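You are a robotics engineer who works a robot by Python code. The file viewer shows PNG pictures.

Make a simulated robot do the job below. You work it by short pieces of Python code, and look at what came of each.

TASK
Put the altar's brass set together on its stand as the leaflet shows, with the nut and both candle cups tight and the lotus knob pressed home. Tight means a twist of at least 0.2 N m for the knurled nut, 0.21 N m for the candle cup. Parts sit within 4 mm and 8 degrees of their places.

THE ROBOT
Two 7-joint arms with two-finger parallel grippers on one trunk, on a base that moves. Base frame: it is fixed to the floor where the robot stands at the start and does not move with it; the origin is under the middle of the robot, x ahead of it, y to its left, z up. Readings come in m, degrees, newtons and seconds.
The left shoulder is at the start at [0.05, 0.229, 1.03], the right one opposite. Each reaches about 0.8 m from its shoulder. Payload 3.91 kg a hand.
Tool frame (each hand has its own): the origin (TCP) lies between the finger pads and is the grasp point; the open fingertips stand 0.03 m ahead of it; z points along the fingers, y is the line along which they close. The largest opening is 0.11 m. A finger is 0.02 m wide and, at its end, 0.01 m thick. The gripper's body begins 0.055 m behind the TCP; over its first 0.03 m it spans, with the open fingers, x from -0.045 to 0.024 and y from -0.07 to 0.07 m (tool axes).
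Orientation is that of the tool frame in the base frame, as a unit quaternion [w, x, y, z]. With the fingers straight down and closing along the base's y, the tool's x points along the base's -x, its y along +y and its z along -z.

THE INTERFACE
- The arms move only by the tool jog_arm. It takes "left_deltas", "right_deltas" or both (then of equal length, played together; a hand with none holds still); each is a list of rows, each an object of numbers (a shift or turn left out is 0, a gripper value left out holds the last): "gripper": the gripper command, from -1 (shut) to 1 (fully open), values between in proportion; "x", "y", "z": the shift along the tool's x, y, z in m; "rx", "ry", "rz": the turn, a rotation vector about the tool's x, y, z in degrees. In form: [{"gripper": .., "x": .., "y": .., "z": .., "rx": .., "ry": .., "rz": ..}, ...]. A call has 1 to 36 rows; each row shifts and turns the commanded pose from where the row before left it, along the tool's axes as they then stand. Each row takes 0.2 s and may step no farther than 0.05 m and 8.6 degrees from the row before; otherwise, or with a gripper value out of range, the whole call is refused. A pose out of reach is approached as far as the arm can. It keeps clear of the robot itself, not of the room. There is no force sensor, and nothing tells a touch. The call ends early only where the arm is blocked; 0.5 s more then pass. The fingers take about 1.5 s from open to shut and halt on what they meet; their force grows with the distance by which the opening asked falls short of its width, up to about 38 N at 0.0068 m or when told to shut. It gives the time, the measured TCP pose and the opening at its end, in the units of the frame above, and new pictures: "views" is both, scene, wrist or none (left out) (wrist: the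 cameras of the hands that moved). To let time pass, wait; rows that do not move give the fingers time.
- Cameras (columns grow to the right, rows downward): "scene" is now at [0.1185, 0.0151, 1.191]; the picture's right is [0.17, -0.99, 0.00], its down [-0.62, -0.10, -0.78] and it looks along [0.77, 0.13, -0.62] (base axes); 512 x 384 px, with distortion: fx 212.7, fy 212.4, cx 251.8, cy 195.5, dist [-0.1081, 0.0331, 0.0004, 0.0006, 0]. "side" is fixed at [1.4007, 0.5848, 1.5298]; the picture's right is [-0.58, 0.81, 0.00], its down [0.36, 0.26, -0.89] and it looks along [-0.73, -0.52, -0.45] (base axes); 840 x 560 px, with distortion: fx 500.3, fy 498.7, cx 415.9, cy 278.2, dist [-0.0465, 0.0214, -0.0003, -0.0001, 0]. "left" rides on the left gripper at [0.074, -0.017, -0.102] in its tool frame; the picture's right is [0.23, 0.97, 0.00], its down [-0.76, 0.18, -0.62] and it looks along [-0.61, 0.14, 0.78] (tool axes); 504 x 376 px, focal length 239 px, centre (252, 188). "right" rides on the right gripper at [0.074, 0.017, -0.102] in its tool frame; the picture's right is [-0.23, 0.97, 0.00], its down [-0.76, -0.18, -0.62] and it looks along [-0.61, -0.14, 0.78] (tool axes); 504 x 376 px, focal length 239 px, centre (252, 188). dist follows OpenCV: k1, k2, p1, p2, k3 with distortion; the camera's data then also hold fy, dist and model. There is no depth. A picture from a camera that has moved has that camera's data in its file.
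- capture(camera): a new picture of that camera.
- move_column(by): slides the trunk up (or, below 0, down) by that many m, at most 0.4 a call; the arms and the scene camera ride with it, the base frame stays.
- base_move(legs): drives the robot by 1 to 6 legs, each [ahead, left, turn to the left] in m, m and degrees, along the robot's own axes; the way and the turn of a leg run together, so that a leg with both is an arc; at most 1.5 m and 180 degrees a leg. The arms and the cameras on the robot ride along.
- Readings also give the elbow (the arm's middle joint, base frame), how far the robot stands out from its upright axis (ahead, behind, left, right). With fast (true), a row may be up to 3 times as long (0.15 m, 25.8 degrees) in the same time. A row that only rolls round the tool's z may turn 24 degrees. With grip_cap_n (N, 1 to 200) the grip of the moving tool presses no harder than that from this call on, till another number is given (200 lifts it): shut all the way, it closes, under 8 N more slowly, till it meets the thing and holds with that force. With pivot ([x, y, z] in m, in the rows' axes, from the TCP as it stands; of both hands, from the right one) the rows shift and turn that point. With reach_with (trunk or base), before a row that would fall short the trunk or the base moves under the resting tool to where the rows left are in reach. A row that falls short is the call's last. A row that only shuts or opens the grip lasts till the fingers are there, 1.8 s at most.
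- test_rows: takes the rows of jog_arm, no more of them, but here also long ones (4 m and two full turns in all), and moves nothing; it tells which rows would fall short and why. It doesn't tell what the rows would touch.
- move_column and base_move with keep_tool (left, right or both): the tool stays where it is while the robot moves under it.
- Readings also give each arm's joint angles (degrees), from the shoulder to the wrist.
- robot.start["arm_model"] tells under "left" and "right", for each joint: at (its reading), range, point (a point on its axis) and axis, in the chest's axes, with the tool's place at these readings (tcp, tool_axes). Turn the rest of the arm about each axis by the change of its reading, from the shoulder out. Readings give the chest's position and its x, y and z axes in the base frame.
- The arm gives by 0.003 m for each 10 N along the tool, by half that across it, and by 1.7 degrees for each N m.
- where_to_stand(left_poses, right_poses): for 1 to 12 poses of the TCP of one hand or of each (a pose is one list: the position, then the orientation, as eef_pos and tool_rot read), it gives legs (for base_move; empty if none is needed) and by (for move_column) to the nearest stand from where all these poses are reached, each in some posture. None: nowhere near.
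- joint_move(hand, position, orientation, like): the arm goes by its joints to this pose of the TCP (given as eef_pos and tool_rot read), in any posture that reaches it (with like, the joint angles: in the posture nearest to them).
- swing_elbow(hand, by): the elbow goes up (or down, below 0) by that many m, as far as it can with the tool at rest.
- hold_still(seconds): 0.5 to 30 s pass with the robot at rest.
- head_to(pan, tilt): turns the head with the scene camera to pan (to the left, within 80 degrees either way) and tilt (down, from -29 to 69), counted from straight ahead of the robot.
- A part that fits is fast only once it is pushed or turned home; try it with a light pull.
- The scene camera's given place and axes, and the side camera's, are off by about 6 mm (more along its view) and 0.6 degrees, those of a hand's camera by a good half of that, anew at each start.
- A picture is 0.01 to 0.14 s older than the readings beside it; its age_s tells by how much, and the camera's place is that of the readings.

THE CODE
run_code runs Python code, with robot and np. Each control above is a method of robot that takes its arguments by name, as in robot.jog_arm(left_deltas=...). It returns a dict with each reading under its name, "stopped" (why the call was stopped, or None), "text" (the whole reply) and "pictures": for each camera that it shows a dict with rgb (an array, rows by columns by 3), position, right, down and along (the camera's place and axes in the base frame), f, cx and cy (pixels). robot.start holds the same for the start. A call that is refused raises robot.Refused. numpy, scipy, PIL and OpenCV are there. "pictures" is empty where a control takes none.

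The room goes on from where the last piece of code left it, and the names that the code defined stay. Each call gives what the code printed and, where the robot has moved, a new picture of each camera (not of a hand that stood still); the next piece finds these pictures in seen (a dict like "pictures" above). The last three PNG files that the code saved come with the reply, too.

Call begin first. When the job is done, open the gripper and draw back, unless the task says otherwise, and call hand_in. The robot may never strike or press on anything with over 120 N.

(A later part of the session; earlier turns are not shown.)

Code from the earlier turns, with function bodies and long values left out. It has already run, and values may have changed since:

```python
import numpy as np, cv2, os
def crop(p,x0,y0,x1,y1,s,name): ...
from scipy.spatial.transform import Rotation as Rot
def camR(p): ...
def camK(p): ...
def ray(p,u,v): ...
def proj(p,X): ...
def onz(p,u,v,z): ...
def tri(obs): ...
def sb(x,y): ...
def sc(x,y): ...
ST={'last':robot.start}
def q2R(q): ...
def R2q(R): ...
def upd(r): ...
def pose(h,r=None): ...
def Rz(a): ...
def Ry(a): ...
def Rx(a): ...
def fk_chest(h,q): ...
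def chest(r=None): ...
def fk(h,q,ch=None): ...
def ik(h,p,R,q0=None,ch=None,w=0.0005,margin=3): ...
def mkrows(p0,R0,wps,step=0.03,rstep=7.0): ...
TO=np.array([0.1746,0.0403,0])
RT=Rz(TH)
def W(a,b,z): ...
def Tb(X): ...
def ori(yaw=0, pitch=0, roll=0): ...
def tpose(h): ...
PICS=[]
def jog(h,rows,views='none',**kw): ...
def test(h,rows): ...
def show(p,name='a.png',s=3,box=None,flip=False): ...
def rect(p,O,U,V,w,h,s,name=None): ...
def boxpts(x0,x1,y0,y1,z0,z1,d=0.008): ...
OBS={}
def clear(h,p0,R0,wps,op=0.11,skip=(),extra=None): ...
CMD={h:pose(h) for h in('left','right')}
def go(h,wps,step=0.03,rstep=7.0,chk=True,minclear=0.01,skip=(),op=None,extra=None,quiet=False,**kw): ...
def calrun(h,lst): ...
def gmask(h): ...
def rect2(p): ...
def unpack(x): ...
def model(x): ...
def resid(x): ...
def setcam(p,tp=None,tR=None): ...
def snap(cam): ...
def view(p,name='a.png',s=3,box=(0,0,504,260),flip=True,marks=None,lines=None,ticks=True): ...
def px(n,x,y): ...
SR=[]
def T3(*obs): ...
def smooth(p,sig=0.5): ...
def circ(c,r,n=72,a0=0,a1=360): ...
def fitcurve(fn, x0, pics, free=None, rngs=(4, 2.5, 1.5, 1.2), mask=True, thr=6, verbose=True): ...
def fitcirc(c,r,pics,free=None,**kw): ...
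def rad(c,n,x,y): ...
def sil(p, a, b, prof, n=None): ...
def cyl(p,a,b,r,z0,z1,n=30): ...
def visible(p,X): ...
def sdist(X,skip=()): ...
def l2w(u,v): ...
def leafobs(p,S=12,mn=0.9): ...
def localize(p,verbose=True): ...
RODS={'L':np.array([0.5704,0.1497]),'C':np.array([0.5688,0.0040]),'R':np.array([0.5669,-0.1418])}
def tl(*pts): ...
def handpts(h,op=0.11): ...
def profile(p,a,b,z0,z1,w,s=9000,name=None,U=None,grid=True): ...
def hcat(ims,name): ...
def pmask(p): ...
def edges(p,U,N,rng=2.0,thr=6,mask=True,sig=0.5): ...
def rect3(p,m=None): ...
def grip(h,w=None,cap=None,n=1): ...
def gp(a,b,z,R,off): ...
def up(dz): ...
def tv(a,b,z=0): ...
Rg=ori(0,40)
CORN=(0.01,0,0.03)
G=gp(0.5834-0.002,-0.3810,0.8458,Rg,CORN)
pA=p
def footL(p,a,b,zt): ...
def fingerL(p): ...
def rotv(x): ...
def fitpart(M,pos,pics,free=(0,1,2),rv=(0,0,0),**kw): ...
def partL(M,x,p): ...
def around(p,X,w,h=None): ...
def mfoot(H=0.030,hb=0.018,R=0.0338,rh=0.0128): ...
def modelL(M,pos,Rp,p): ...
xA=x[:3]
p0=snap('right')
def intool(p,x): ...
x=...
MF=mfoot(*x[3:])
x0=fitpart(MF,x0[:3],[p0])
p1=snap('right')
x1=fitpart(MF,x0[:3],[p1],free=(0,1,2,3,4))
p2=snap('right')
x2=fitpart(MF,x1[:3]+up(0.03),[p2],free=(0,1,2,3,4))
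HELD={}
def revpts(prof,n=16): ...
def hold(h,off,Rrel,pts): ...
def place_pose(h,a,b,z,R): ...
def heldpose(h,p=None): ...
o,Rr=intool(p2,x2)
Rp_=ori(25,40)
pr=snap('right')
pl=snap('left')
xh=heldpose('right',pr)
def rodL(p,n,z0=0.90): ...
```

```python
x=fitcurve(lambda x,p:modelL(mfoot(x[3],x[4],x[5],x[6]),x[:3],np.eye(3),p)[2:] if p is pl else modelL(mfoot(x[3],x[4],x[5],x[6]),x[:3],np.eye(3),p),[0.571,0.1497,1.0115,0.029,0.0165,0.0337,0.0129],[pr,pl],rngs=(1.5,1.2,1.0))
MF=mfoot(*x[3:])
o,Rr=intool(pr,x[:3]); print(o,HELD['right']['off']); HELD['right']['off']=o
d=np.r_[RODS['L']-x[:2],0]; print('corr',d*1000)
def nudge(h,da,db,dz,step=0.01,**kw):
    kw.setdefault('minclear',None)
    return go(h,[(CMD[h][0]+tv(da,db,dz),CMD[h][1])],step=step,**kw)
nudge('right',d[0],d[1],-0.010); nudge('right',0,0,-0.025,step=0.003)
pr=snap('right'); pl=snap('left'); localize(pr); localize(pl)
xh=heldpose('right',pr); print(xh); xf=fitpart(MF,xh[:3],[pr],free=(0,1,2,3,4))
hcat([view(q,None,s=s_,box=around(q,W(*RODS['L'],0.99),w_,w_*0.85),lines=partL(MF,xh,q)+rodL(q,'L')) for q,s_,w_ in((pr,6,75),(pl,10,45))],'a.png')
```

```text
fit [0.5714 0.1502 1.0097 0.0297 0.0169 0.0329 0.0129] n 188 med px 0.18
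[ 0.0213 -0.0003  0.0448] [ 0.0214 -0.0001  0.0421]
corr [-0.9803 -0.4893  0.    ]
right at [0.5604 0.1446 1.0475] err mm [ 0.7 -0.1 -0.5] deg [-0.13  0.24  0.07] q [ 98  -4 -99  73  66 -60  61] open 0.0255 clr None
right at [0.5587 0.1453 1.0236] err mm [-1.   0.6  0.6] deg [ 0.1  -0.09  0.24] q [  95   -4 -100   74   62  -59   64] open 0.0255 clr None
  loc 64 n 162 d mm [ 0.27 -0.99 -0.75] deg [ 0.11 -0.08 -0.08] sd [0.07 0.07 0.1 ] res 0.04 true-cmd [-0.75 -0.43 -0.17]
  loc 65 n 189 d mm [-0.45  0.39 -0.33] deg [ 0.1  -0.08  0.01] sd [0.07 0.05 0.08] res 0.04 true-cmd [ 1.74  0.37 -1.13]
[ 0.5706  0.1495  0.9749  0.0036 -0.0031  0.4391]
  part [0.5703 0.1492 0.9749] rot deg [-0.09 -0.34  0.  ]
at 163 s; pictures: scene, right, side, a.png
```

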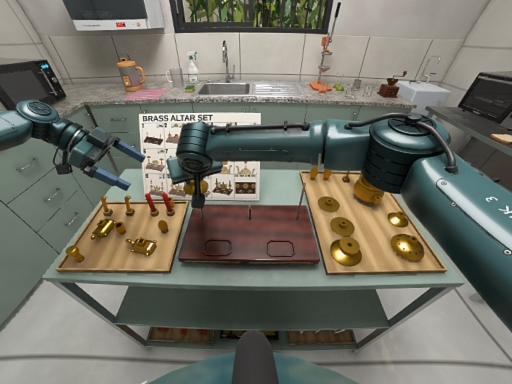

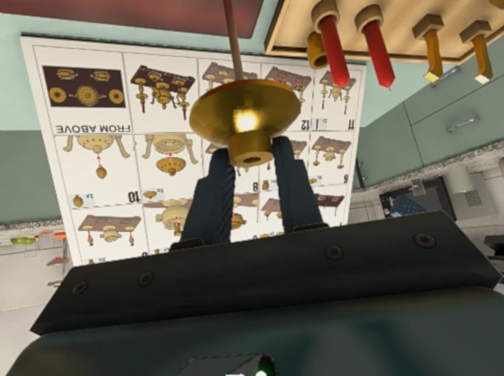

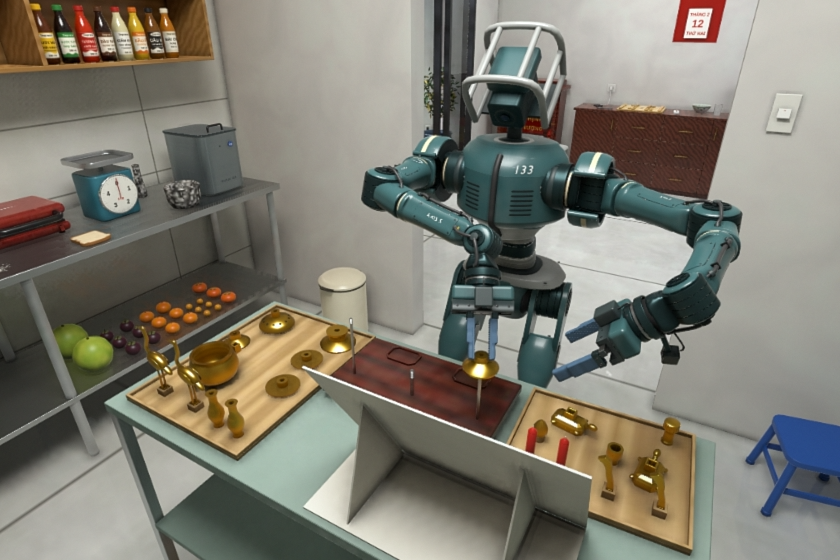

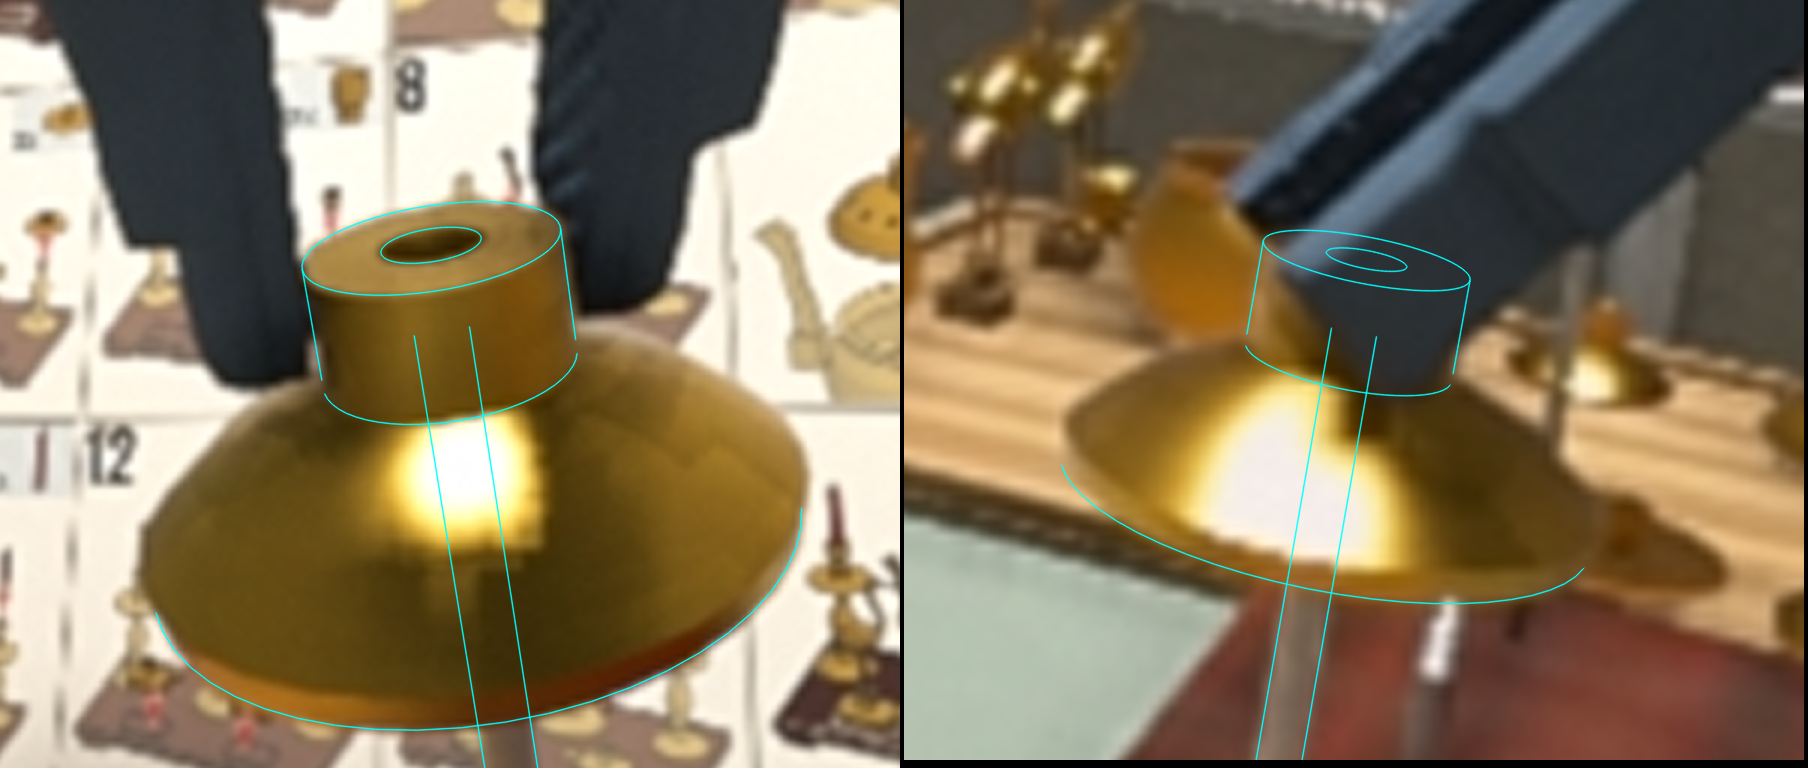

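```python
nudge('right',0,0,-(0.9749-0.860),step=0.008,minclear=0.003)
pr=snap('right'); pl=snap('left'); localize(pr); localize(pl)
xh=heldpose('right',pr); print(xh); xf=fitpart(MF,xh[:3],[pr],free=(0,1,2,3,4))
hcat([view(q,None,s=s_,box=around(q,W(*RODS['L'],z_),w_,h_),lines=partL(MF,xh,q)+rodL(q,'L')) for q,s_,w_,h_,z_ in((pr,6,75,70,0.88),(pl,5,90,85,0.92))],'a.png')
```

```text
right at [0.5594 0.1436 0.9079] err mm [-0.3 -1.1 -0.2] deg [0.01 0.05 0.08] q [  83   -6 -108   67   51  -50   69] open 0.0255 clr (0.0081, 'rodL', 0.0)
  loc 66 n 47 d mm [-0.23  0.6  -0.1 ] deg [ 0.1  -0.01  0.13] sd [0.08 0.1  0.14] res 0.04 true-cmd [-0.54 -0.52 -0.32]
  loc 67 n 189 d mm [-0.48  0.42 -0.3 ] deg [ 0.11 -0.07  0.01] sd [0.07 0.05 0.08] res 0.04 true-cmd [ 1.61  0.31 -1.1 ]
[0.5706 0.1494 0.8598 0.0019 0.0004 0.44  ]
  part [0.5698 0.1491 0.8602] rot deg [ 0.36 -0.42  0.  ]
at 167 s; pictures: scene, right, side, a.png
```

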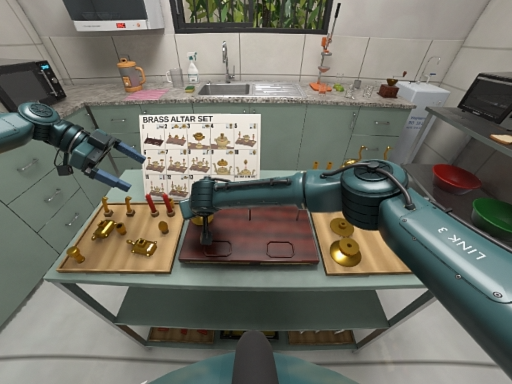

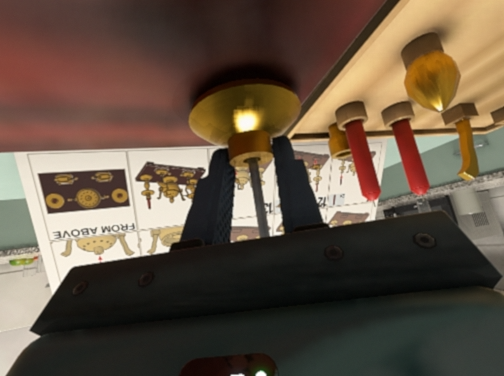

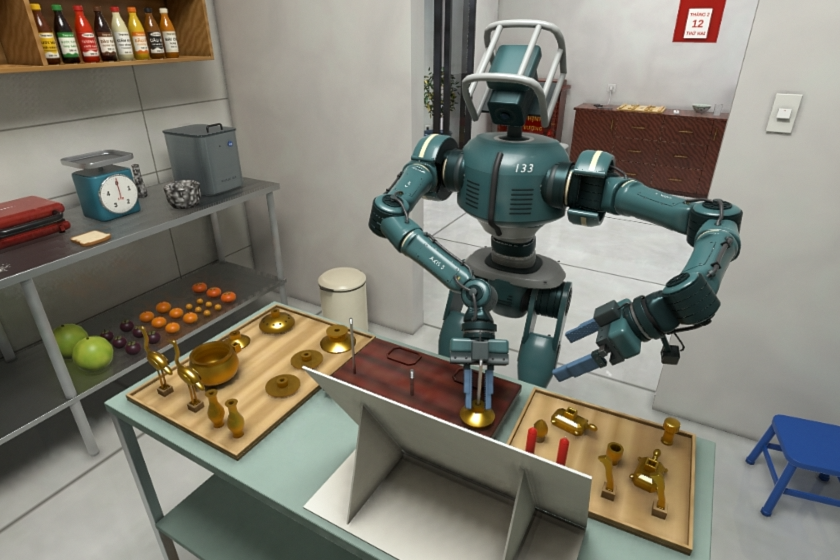

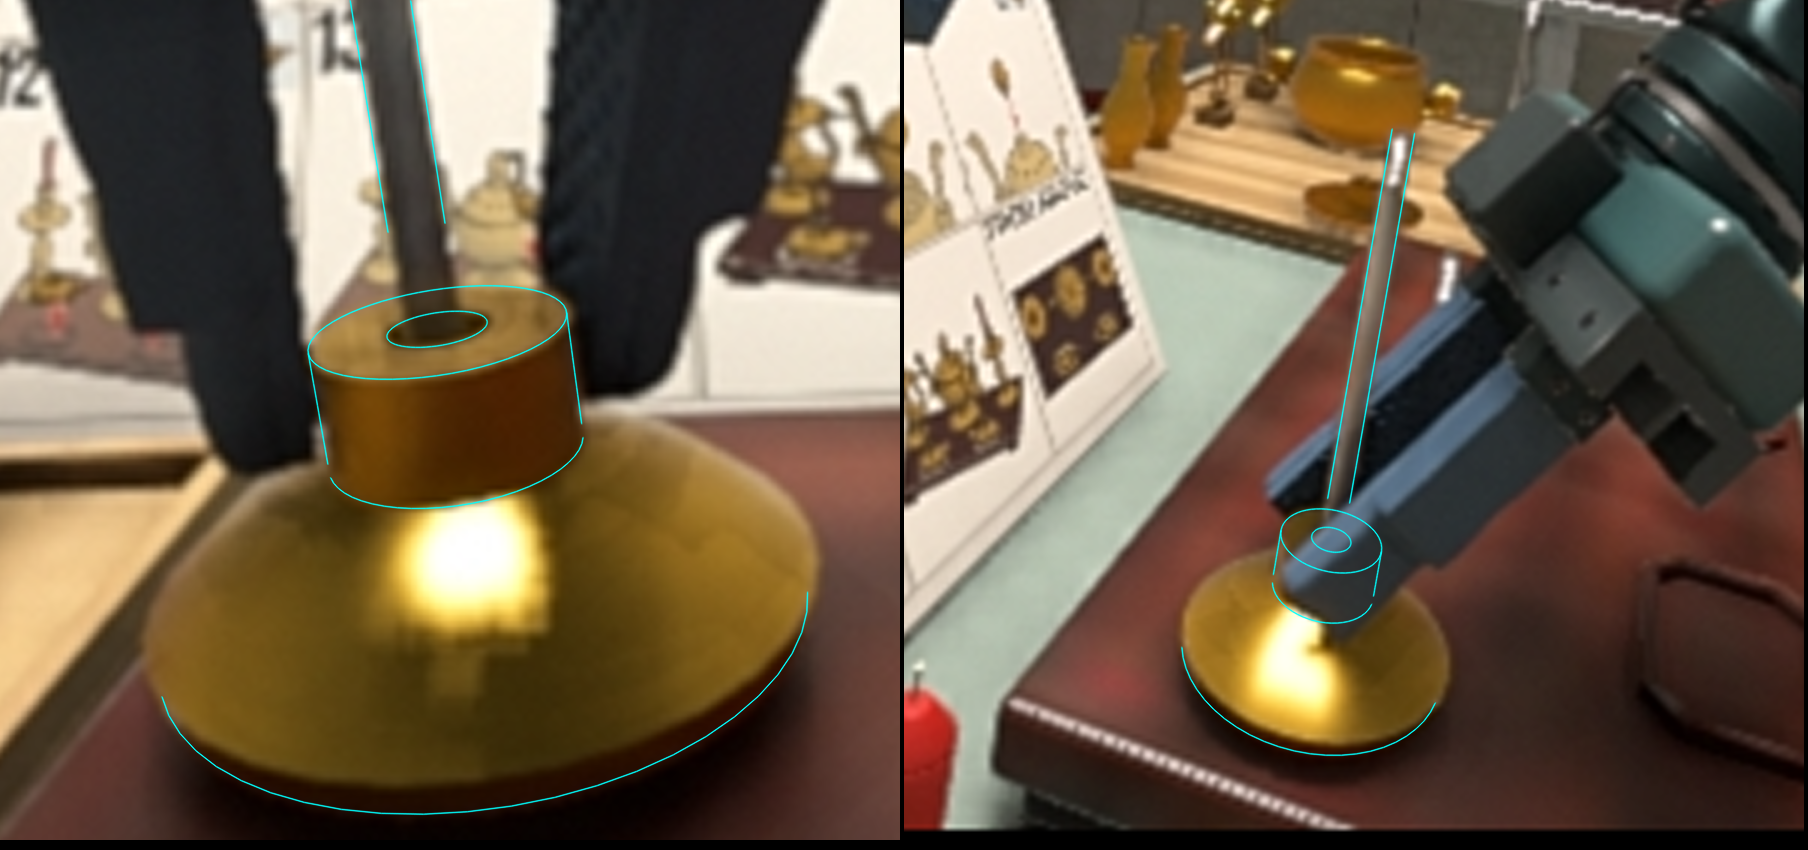

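```python
nudge('right',0.0004,0.0005,-0.0062,step=0.002)
pr=snap('right'); localize(pr); xf=fitpart(MF,heldpose('right',pr)[:3],[pr],free=(0,1,2,3,4))
grip('right',0.056)
pr=snap('right'); localize(pr); xf=fitpart(MF,xf[:3],[pr],free=(0,1,2,3,4))
im1=view(pr,None,s=6,box=around(pr,W(*RODS['L'],0.875),75,60),lines=partL(MF,xf,pr))
OBS['footL']=(*RODS['L'],0.013,0.8,0.884); OBS['footL_b']=(*RODS['L'],0.034,0.8,0.862)
R_=CMD['right'][1]
go('right',[(CMD['right'][0]-R_[:,2]*0.07,R_,0.015),(W(0.47,0.05,1.05),ori(15,40))],minclear=0.003)
hcat([im1],'a.png')
```

```text
right at [0.5609 0.1445 0.9013] err mm [ 0.8 -0.8 -0.6] deg [-0.    0.15  0.09] q [  82   -7 -108   66   51  -50   69] open 0.0255 clr None
  loc 68 n 43 d mm [-1.13 -0.22  0.34] deg [-0.   -0.03  0.04] sd [0.08 0.09 0.14] res 0.04 true-cmd [-0.34 -1.01 -0.27]
  part [0.5707 0.1492 0.8539] rot deg [ 0.26 -0.47  0.  ]
right opening 0.0567
  loc 69 n 47 d mm [-1.08 -0.23  0.11] deg [-0.01 -0.01  0.04] sd [0.06 0.11 0.14] res 0.05 true-cmd [-0.39 -1.   -0.61]
  part [0.571  0.149  0.8536] rot deg [ 0.23 -0.97  0.  ]
right at [0.4699 0.0498 1.0504] err mm [-0.1 -0.2  0.4] deg [-0.09  0.1   0.41] q [101  13 -98 108  58 -76  86] open 0.0567 clr (0.0085, 'rodL', 0.0)
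at 171 s; pictures: scene, right, side, a.png
```

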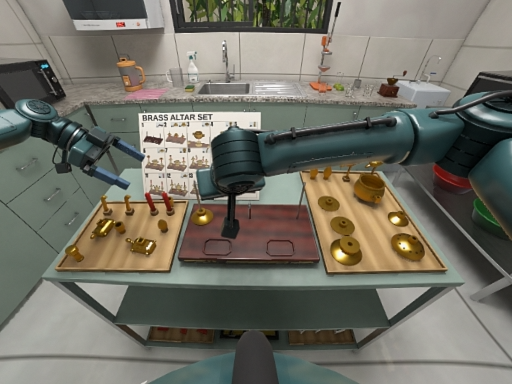

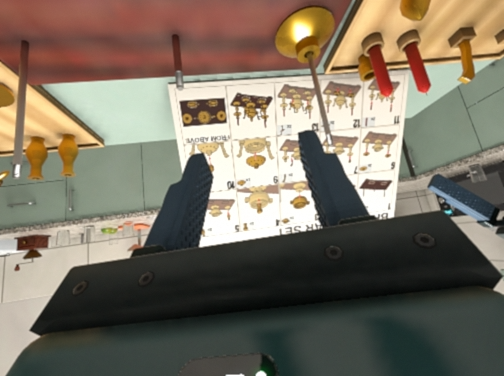

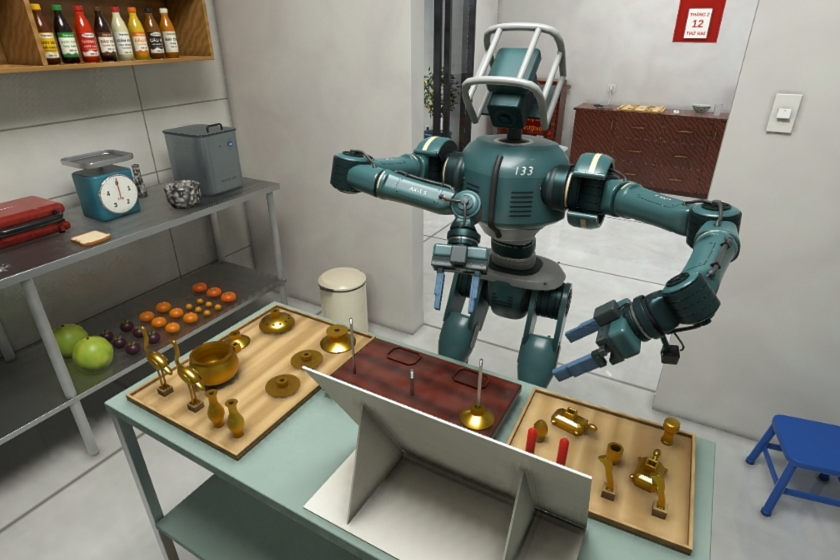

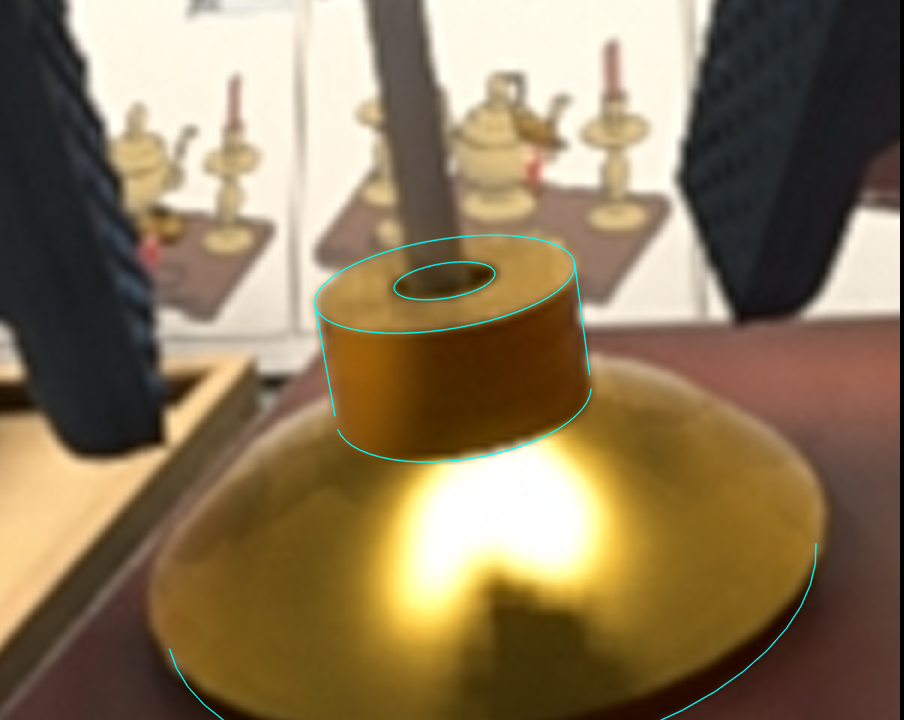

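```python
def approach_hub(h,name,M,base,zc,yaw,pitch=40,op=0.056,back=0.0015,via=(),hover=0.06):
    # lowest finger corner goes 'back' behind the axis, zc above the part's base
    R=ori(yaw,pitch); f=Rz(yaw)@np.array([1,0,0.]); G=gp(*(np.array(base)-f*back+up(zc)),R,CORN)
    if abs(ST['last'][h+'_opening']-op)>0.003: grip(h,op)
    go(h,list(via)+[(G+up(hover),R),(G+up(0.008),R,0.015)],minclear=0.004)
    p=snap(h); x=fitpart(M,base,[p]); want=x[:3]-f*back+up(zc)
    have=Tb(p['T'][0]+p['T'][1]@CORN); d=want-have
    d_prior=np.array(base)-f*back+up(zc)-Tb(CMD[h][0]+CMD[h][1]@CORN)
    print('  seen',np.round(d*1000,1),'prior',np.round(d_prior*1000,1))
    d=d+0.5*f*((d_prior-d)@f)
    assert np.abs(d-up(-0.008)).max()<0.005
    nudge(h,*d,step=0.004,minclear=0.001)
    p=snap(h); x=fitpart(M,x[:3],[p]); print('  corner rel base',np.round((Tb(p['T'][0]+p['T'][1]@CORN)-x[:3])*1000,1))
    return p,x
def take(h,name,M,x,pts,cap=30,lift=0.03,free=(0,1,2,3,4)):
    grip(h,None,cap=cap); R=CMD[h][1]
    for k in [k for k in OBS if k==name or k.startswith(name+'_')]: OBS.pop(k)
    nudge(h,0,0,lift,step=0.008)
    p=snap(h); y=fitpart(M,x[:3]+up(lift),[p],free=free,rv=(0,0,x[5] if len(x)>5 else 0))
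    o,Rr=intool(p,y); hold(h,o,R.T@RT@Rz(np.degrees(y[5])),pts); print('  off',o)
    return p,y
def pic(p,M,x,s=5,w=70,hh=60,dz=0.015,extra=[]): return view(p,None,s=s,box=around(p,W(*x[:3])+up(dz),w,hh),lines=partL(M,x,p)+extra)
FOOTP=revpts([(0,0.034),(0.004,0.034),(0.017,0.013),(0.03,0.013)])
p0,x0=approach_hub('right','footB',MF,(0.5835,-0.4947,0.8268),0.0187,-28,via=[(W(0.47,-0.30,1.05),ori(-10,40))])
hcat([pic(p0,MF,x0)],'a.png')
```

```text
right at [ 0.572 -0.489  0.884] err mm [ 0.  -0.5  1.1] deg [-0.01 -0.27  0.15] q [  84   63 -111   82   47  -42   74] open 0.0567 clr (0.0154, 'footB', 3.0)
  part [ 0.5831 -0.4958  0.828 ] rot deg [0. 0. 0.]
  seen [-0.6 -0.7 -8. ] prior [ 0.  0. -8.]
right at [ 0.5706 -0.4885  0.8749] err mm [-0.8  0.7 -0.1] deg [-0.01 -0.27  0.15] q [  83   63 -111   81   46  -42   75] open 0.0567 clr (0.0105, 'footB_b', 1.0)
  part [ 0.5827 -0.4951  0.8269] rot deg [0. 0. 0.]
  corner rel base [-1.7  1.1 18.7]
at 177 s; pictures: scene, right, side, a.png
```

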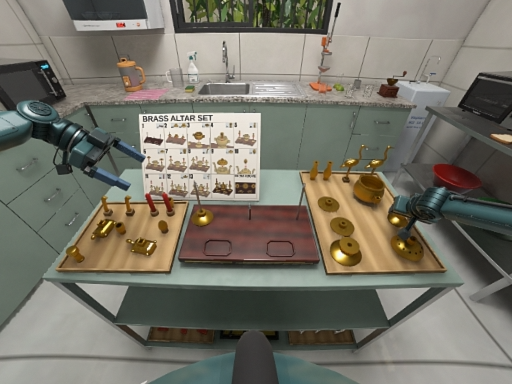

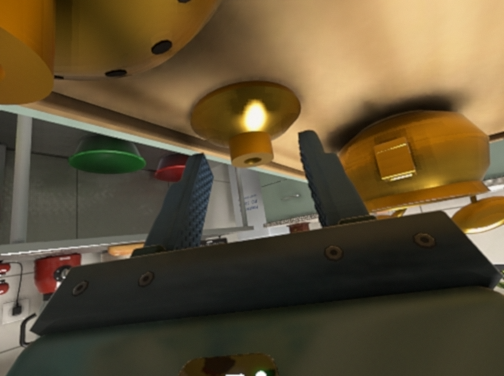

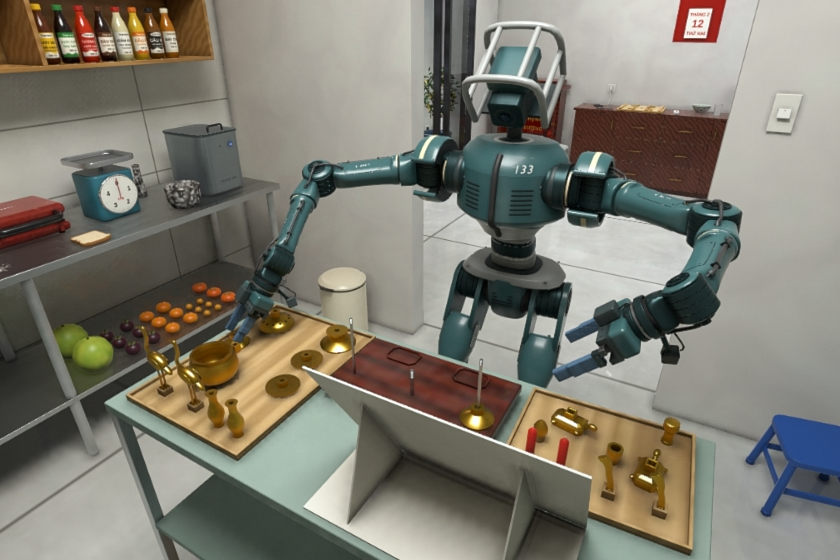

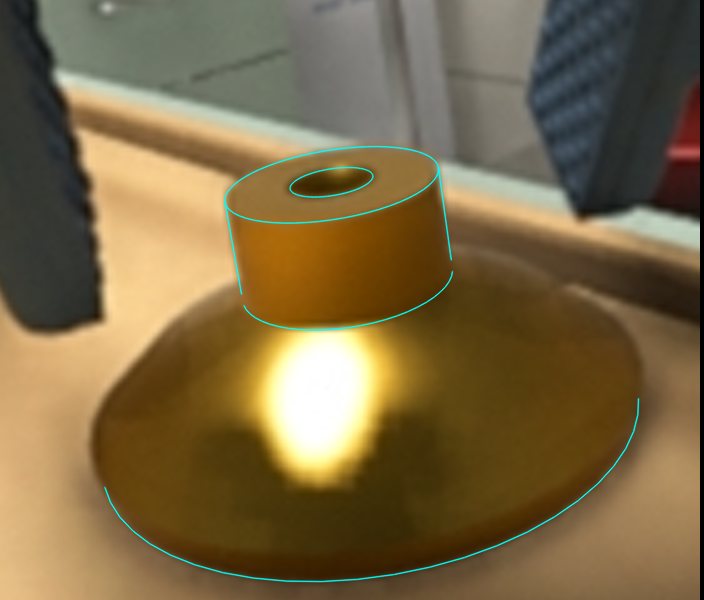

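```python
p2,x2=take('right','footB',MF,x0,FOOTP)
Rp_=ori(25,40)
go('right',[(CMD['right'][0]+up(0.10),CMD['right'][1]),(place_pose('right',0.55,-0.30,1.04,ori(10,40)),ori(10,40)),(place_pose('right',*RODS['R'],1.04,Rp_),Rp_),(place_pose('right',*RODS['R'],1.010,Rp_),Rp_,0.01)],extra=HELD['right']['ex'])
go('left',[(W(0.55,0.25,1.08),ori(-85,48)),(W(0.55,0.02,1.065),ori(-85,48))])
def twoview(h,M,Mo=None,free=(0,1,2),rngs=(2,1.5,1.0)):
    o='left' if h=='right' else 'right'
    pa=snap(h); pb=snap(o); localize(pa); localize(pb)
    xh=heldpose(h,pa); print('  held',xh[:3],np.round(np.degrees(xh[3:]),2))
    x=fitcurve(lambda x,p:modelL(M if p is pa or Mo is None else Mo,x[:3],rotv(x[3:]*20),p),[*xh[:3],*(xh[3:]/20)],[pa,pb],free=list(free),rngs=rngs,verbose=False); x[3:]*=20
    print('  2view',x[:3],np.round(np.degrees(x[3:]),2))
    return pa,pb,x
pr,pl,x=twoview('right',MF,MF[2:])
hcat([pic(pr,MF,x,5,70,65,0,rodL(pr,'R')),pic(pl,MF,x,9,42,36,0,rodL(pl,'R'))],'a.png')
```

```text
right opening 0.0255
right at [ 0.5724 -0.491   0.9039] err mm [ 1.  -1.7 -1.1] deg [0.07 0.35 0.12] q [  86   65 -109   83   50  -45   70] open 0.0255 clr None
  part [ 0.5837 -0.4975  0.856 ] rot deg [-0.33  0.11  0.  ]
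  off [ 0.0206 -0.0004  0.0452]
right at [ 0.5551 -0.1469  1.0578] err mm [ 0.4  0.1 -0.1] deg [-0.18  0.12 -0.08] q [ 100   47 -100  106   70  -54   43] open 0.0255 clr (0.015, 'rodR', 4.0)
left at [0.5524 0.021  1.0652] err mm [2.4 1.  0.2] deg [-0.14 -0.02 -0.28] q [ 100   30 -103   79  137  -49  -54] open 0.1101 clr (0.0597, 'rodL', 1.3900000000000001)
  loc 73 n 265 d mm [ 0.43 -0.24  0.11] deg [ 0.08  0.01 -0.05] sd [0.12 0.05 0.11] res 0.05 true-cmd [0.7  0.01 0.34]
  loc 74 no leaflet 6
  held [ 0.5675 -0.1419  1.0103] [-0.14  0.12 52.97]
  2view [ 0.5678 -0.1417  1.0101] [-0.14  0.12 52.97]
at 187 s; pictures: scene, right, left, side, a.png
```

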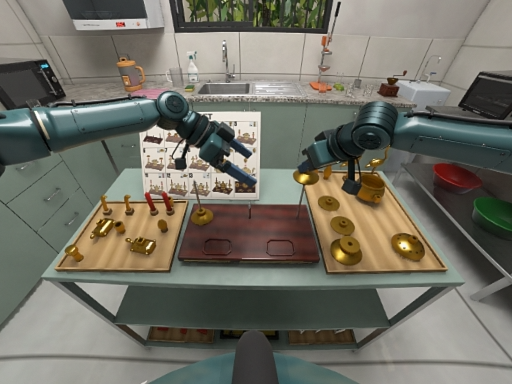

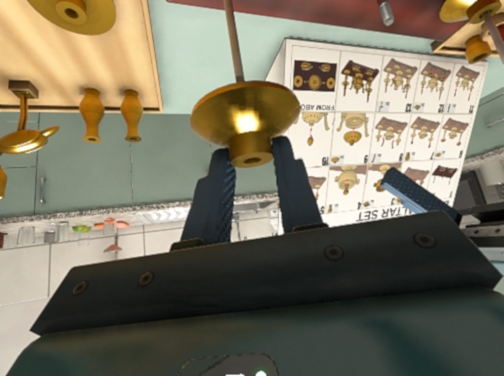

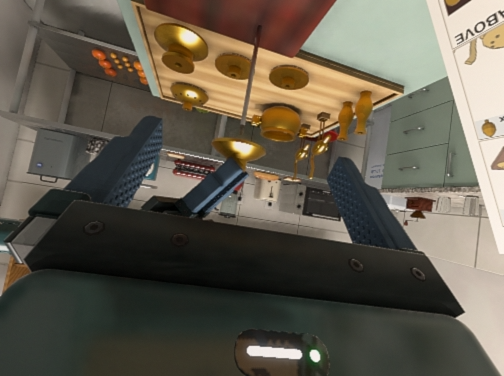

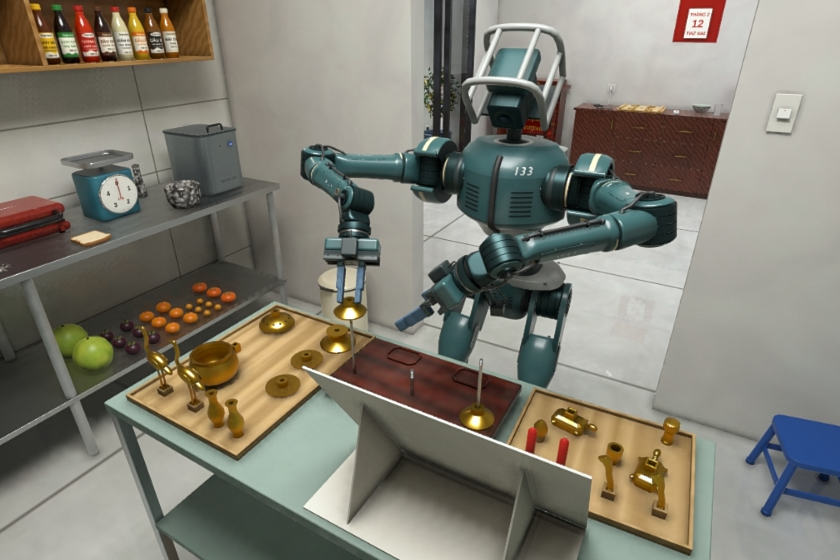

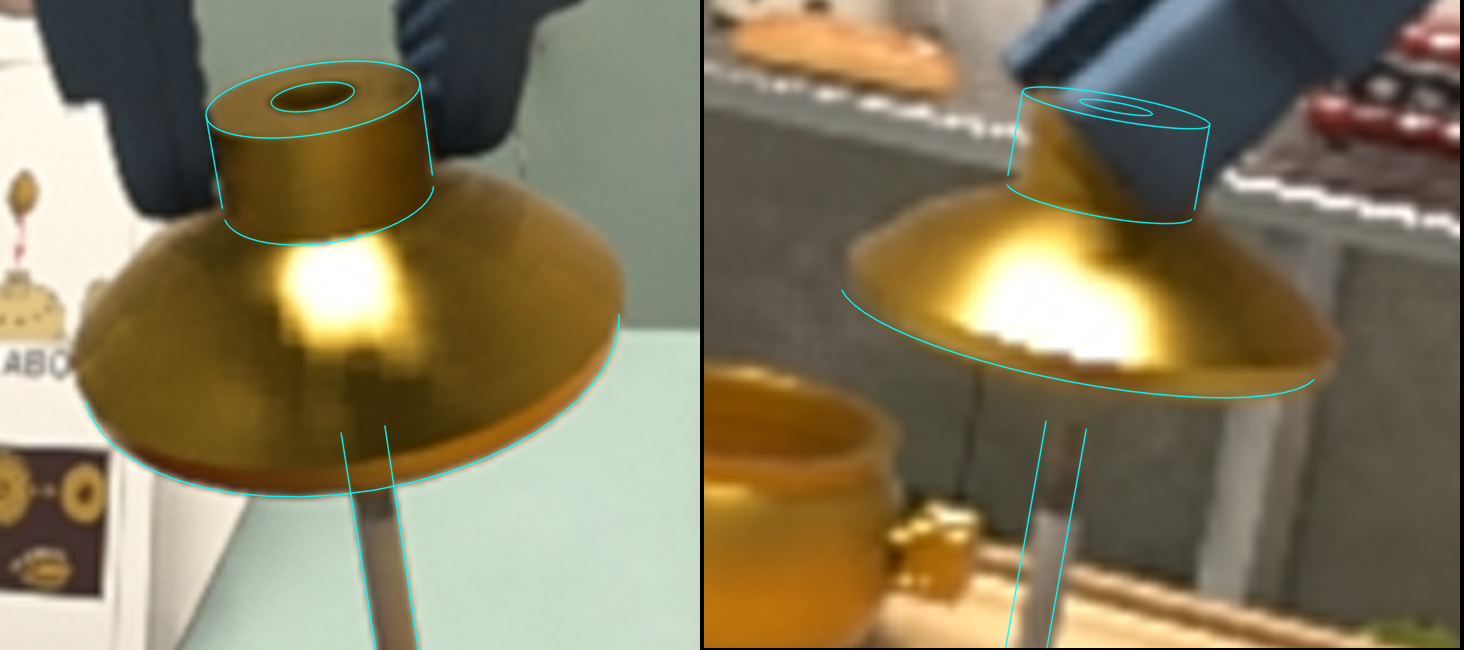

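```python
def chk(h,M,free=(0,1,2,3,4)):
    p=snap(h); localize(p); xh=heldpose(h,p); xf=fitpart(M,xh[:3],[p],free=free,rv=xh[3:]); slip=xf[:3]-xh[:3]; print('  slip mm',np.round(slip*1000,1))
    lag=RT.T@(p['T'][0]-p['cmd'][0]); return p,xf,slip,lag
nudge('right',-0.0003,0,-0.008); nudge('right',0,0,-0.022,step=0.003)
p,xf,slip,lag=chk('right',MF); assert abs(slip[2])<0.0015 and lag[2]<0.002
d=RODS['R']-xf[:2]; print(d*1000)
nudge('right',0,0,-(xf[2]-0.860),step=0.008,minclear=0.003)
p,xf,slip,lag=chk('right',MF); assert abs(slip[2])<0.0015 and lag[2]<0.002
hcat([pic(p,MF,xf,5,70,65,0.015,rodL(p,'R'))],'a.png')
```

```text
right at [ 0.5556 -0.1473  1.05  ] err mm [ 1.2 -0.2  0.1] deg [-0.18  0.12 -0.08] q [ 100   47 -100  106   70  -54   43] open 0.0255 clr None
right at [ 0.5544 -0.1464  1.0271] err mm [ 0.   0.6 -0.8] deg [-0.25 -0.11 -0.14] q [  97   47 -100  107   66  -52   45] open 0.0255 clr None
  loc 75 n 264 d mm [-0.01  0.04  0.55] deg [ 0.02  0.1  -0.01] sd [0.11 0.05 0.1 ] res 0.05 true-cmd [-0.01  0.65 -0.21]
  part [ 0.5674 -0.1412  0.9795] rot deg [-0.35 -0.41 52.85]
  slip mm [ 0.7  0.2 -0.3]
[-0.4533 -0.6303]
right at [ 0.5549 -0.1465  0.9089] err mm [0.5 0.6 0.5] deg [-0.18  0.12 -0.08] q [  82   44 -104  101   48  -42   53] open 0.0255 clr (0.008, 'rodR', 1.0)
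  loc 76 n 93 d mm [-0.04 -0.11 -0.12] deg [0.04 0.01 0.01] sd [0.26 0.15 0.14] res 0.06 true-cmd [0.47 0.45 0.41]
  part [ 0.567  -0.1419  0.861 ] rot deg [-0.88 -0.69 52.93]
  slip mm [ 0.  -0.4  0.1]
at 193 s; pictures: scene, right, side, a.png
```

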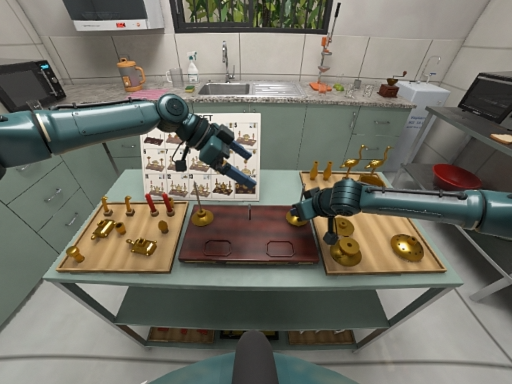

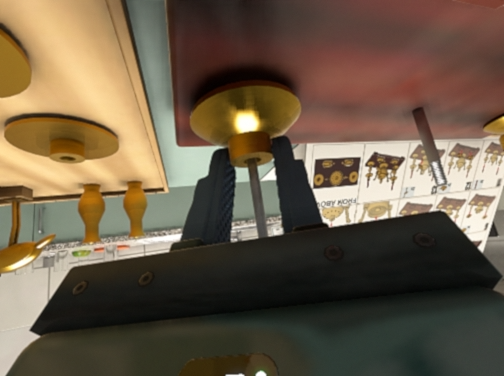

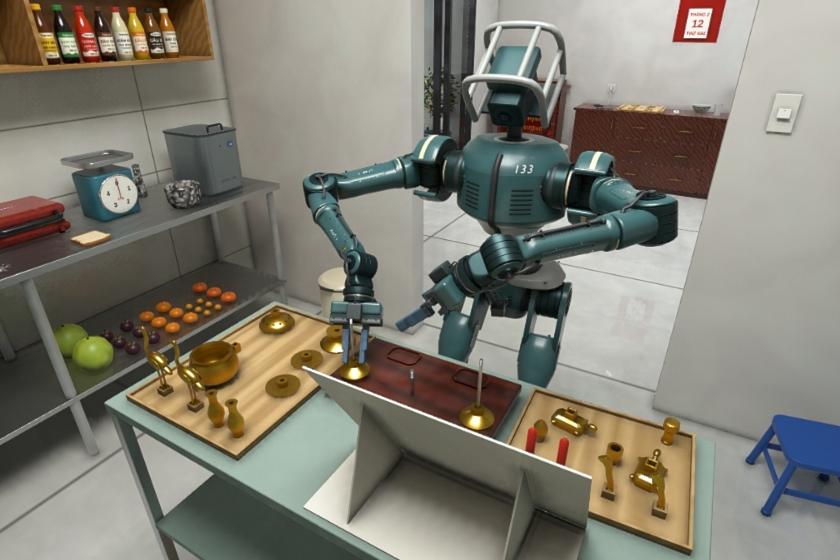

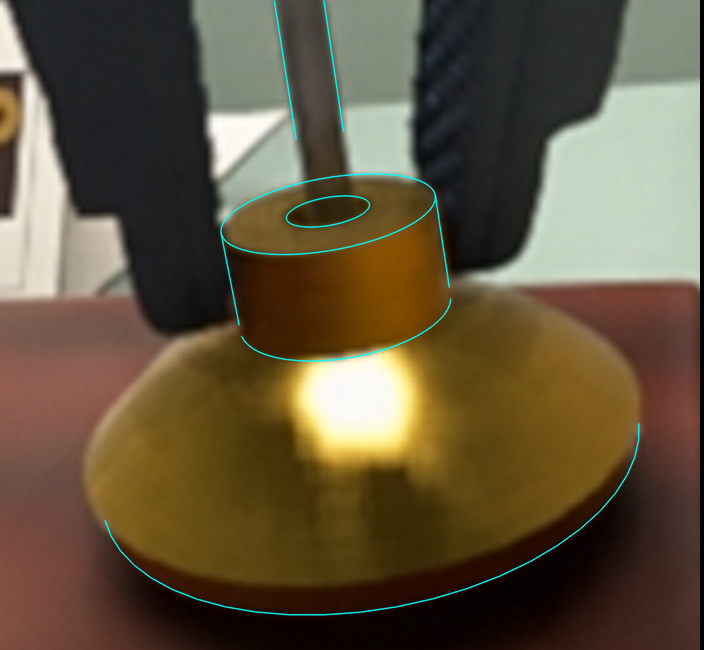

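```python
nudge('right',0,0,-0.0072,step=0.002)
grip('right',0.056)
p=snap('right'); localize(p); xf=fitpart(MF,(*RODS['R'],0.854),[p],free=(0,1,2,3,4))
OBS['footR']=(*RODS['R'],0.013,0.8,0.884); OBS['footR_b']=(*RODS['R'],0.034,0.8,0.862)
R_=CMD['right'][1]
go('right',[(CMD['right'][0]-R_[:,2]*0.08,R_,0.015),(W(0.45,-0.26,0.98),ori(10,25))],minclear=0.003)
go('left',[(W(0.55,0.17,1.075),ori(-85,48))])
def mcf(H=0.039,rt=0.0272,R=0.045): return [('c',H,rt,180),('c',H,0.007,180),('c',0,R,70),('c',H-0.005,rt,60)]
x=fitcurve(lambda x,p:modelL(mcf(*x[3:]),x[:3],np.eye(3),p)[:3],[0.4594,-0.2694,0.8268,0.039,0.0272,0.045],[SR[1],SR[2],SR[4],SR[9]],rngs=(2.5,2,1.2))
MC=mcf(*x[3:])[:3]
p0,x0=approach_hub('right','cfoot',MC,x[:3],0.025,10,pitch=20,op=0.08,back=0.0065)
hcat([pic(p0,MC,x0,4,100,85)],'a.png')
```

```text
right at [ 0.5542 -0.1474  0.9017] err mm [-0.2 -0.4  0.5] deg [-0.05  0.03 -0.06] q [  82   44 -104  101   47  -42   53] open 0.0255 clr None
right opening 0.0563
  loc 77 n 65 d mm [0.07 0.55 0.29] deg [-0.07 -0.04  0.04] sd [0.34 0.24 0.18] res 0.05 true-cmd [-0.03  0.17  0.82]
  part [ 0.5671 -0.1417  0.8537] rot deg [-0.27 -0.39  0.  ]
right at [ 0.4476 -0.2611  0.981 ] err mm [-2.4 -1.1  1. ] deg [-0.25 -0.1   0.15] q [  93   68 -100  123   67  -66   51] open 0.0563 clr (0.0098, 'rodR', 0.0)
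left at [0.5517 0.1713 1.0755] err mm [1.7 1.3 0.5] deg [-0.29 -0.17 -0.22] q [  99   48 -101   78  140  -63  -67] open 0.1101 clr (0.06, 'rodL', 0.94)
  fit [ 0.4593 -0.2696  0.8289  0.038   0.0273  0.045 ] n 305 med px 0.30
right opening 0.0802
right at [ 0.4523 -0.2705  0.8934] err mm [ 0.2  0.4 -0.1] deg [ 0.   -0.25  0.18] q [  83   64 -103  115   63  -60   49] open 0.0802 clr (0.0119, 'cfoot', 2.0)
  part [ 0.4631 -0.2695  0.8276] rot deg [0. 0. 0.]
  seen [ 3.4 -0.2 -9.2] prior [-0. -0. -8.]
right at [ 0.4537 -0.2705  0.8845] err mm [-0.1  1.   0.2] deg [ 0.   -0.25  0.18] q [  82   64 -103  114   62  -59   49] open 0.0802 clr (0.0111, 'cfoot', 1.0)
  part [ 0.4623 -0.2692  0.8274] rot deg [0. 0. 0.]
  corner rel base [-7.6 -1.1 25.5]
at 203 s; pictures: scene, right, left, side, a.png
```

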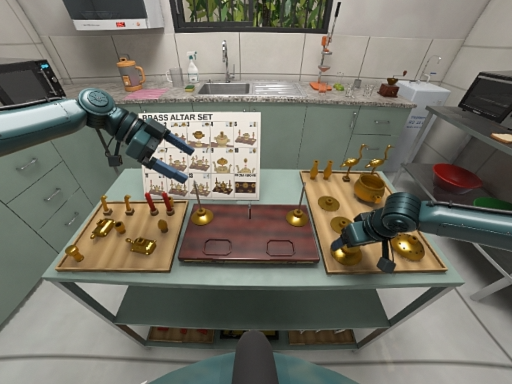

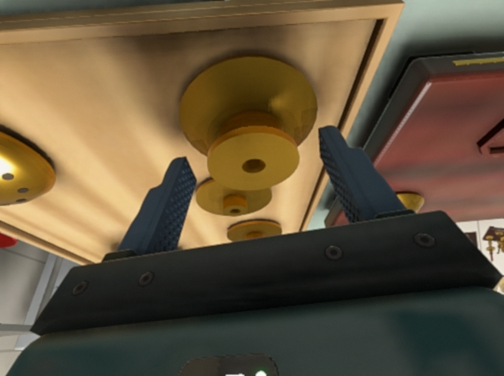

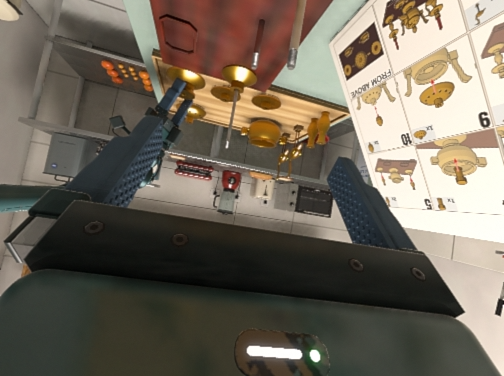

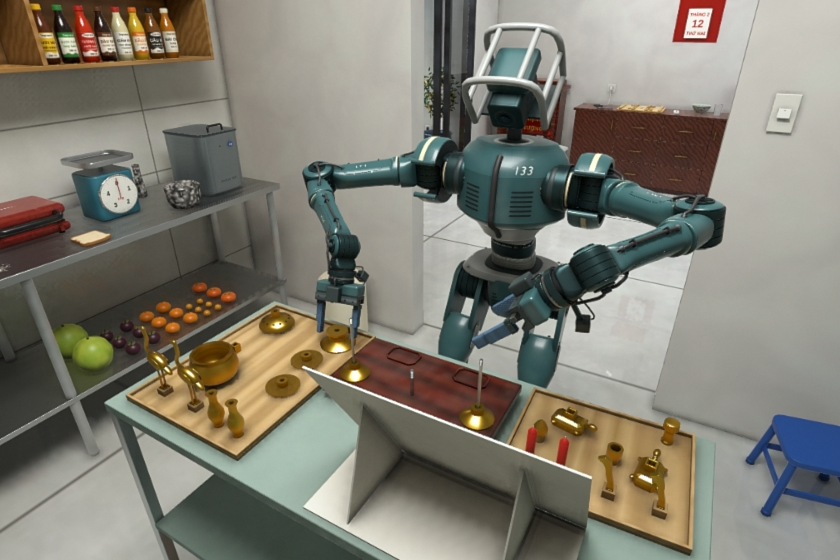

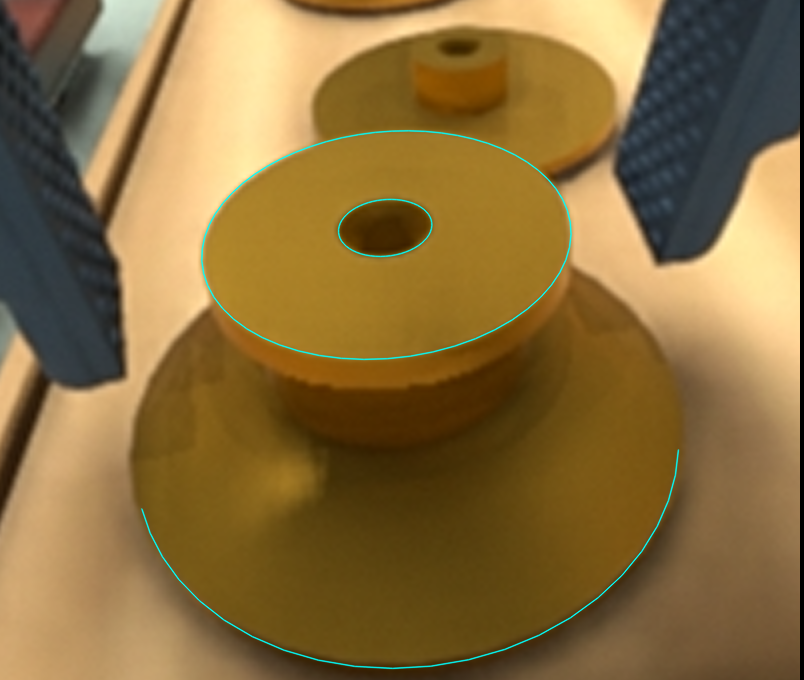

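```python
x=fitcurve(lambda x,p:modelL(mcf(*x[3:]),x[:3],np.eye(3),p)[:3],[0.4604,-0.2694,0.8275,0.039,0.0269,0.045],[SR[1],SR[2],SR[4],SR[9],p0,PICS[p0['id']-1]],rngs=(2.5,2,1.2))
MC=mcf(*x[3:])[:3]; HC=x[3]
x0=fitpart(MC,x[:3],[p0])
CFP=revpts([(0,0.045),(0.004,0.045),(0.014,0.022),(0.033,0.022),(0.034,0.027),(0.04,0.027)])
p2,x2=take('right','cfoot',MC,x0,CFP,cap=35)
Rp_=ori(20,20)
go('right',[(place_pose('right',0.455,-0.27,0.935,CMD['right'][1]),CMD['right'][1]),(place_pose('right',0.46,-0.02,0.94,Rp_),Rp_),(place_pose('right',*RODS['C'],0.94,Rp_),Rp_),(place_pose('right',*RODS['C'],0.928,Rp_),Rp_,0.01)],extra=HELD['right']['ex'],minclear=0.008)
pr,pl,x=twoview('right',MC)
hcat([pic(pr,MC,x,4,90,85,0,rodL(pr,'C')),pic(pl,MC,x,8,48,42,0.005,rodL(pl,'C'))],'a.png')
```

```text
fit [ 0.4593 -0.2695  0.8288  0.0387  0.0269  0.0451] n 507 med px 0.38
  part [ 0.4609 -0.2692  0.8277] rot deg [0. 0. 0.]
right opening 0.0526
right at [ 0.4549 -0.2722  0.9122] err mm [ 1.1 -0.8 -2.1] deg [ 0.   -0.14  0.19] q [  89   65 -105  116   67  -62   48] open 0.0526 clr None
  part [ 0.4627 -0.2715  0.8555] rot deg [-0.36 -0.3   0.  ]
  off [ 0.0122 -0.0007  0.0559]
right at [0.5614 0.0018 0.9833] err mm [ 0.  -0.2 -1.4] deg [-0.19 -0.15  0.11] q [ 92  13 -96  78  78 -71  48] open 0.0526 clr (0.0146, 'rodC', 4.0)
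  loc 81 n 59 d mm [ 0.82 -0.3   0.78] deg [-0.04 -0.06  0.03] sd [0.23 0.08 0.17] res 0.04 true-cmd [ 0.84 -0.52 -0.61]
  loc 82 n 107 d mm [1.61 1.64 0.41] deg [-0.03 -0.03  0.09] sd [0.1  0.1  0.11] res 0.04 true-cmd [3.07 1.43 1.11]
  held [0.5698 0.0033 0.9274] [-0.24 -0.2  10.14]
  2view [0.5687 0.0032 0.9282] [-0.24 -0.2  10.14]
at 209 s; pictures: scene, right, side, a.png
```

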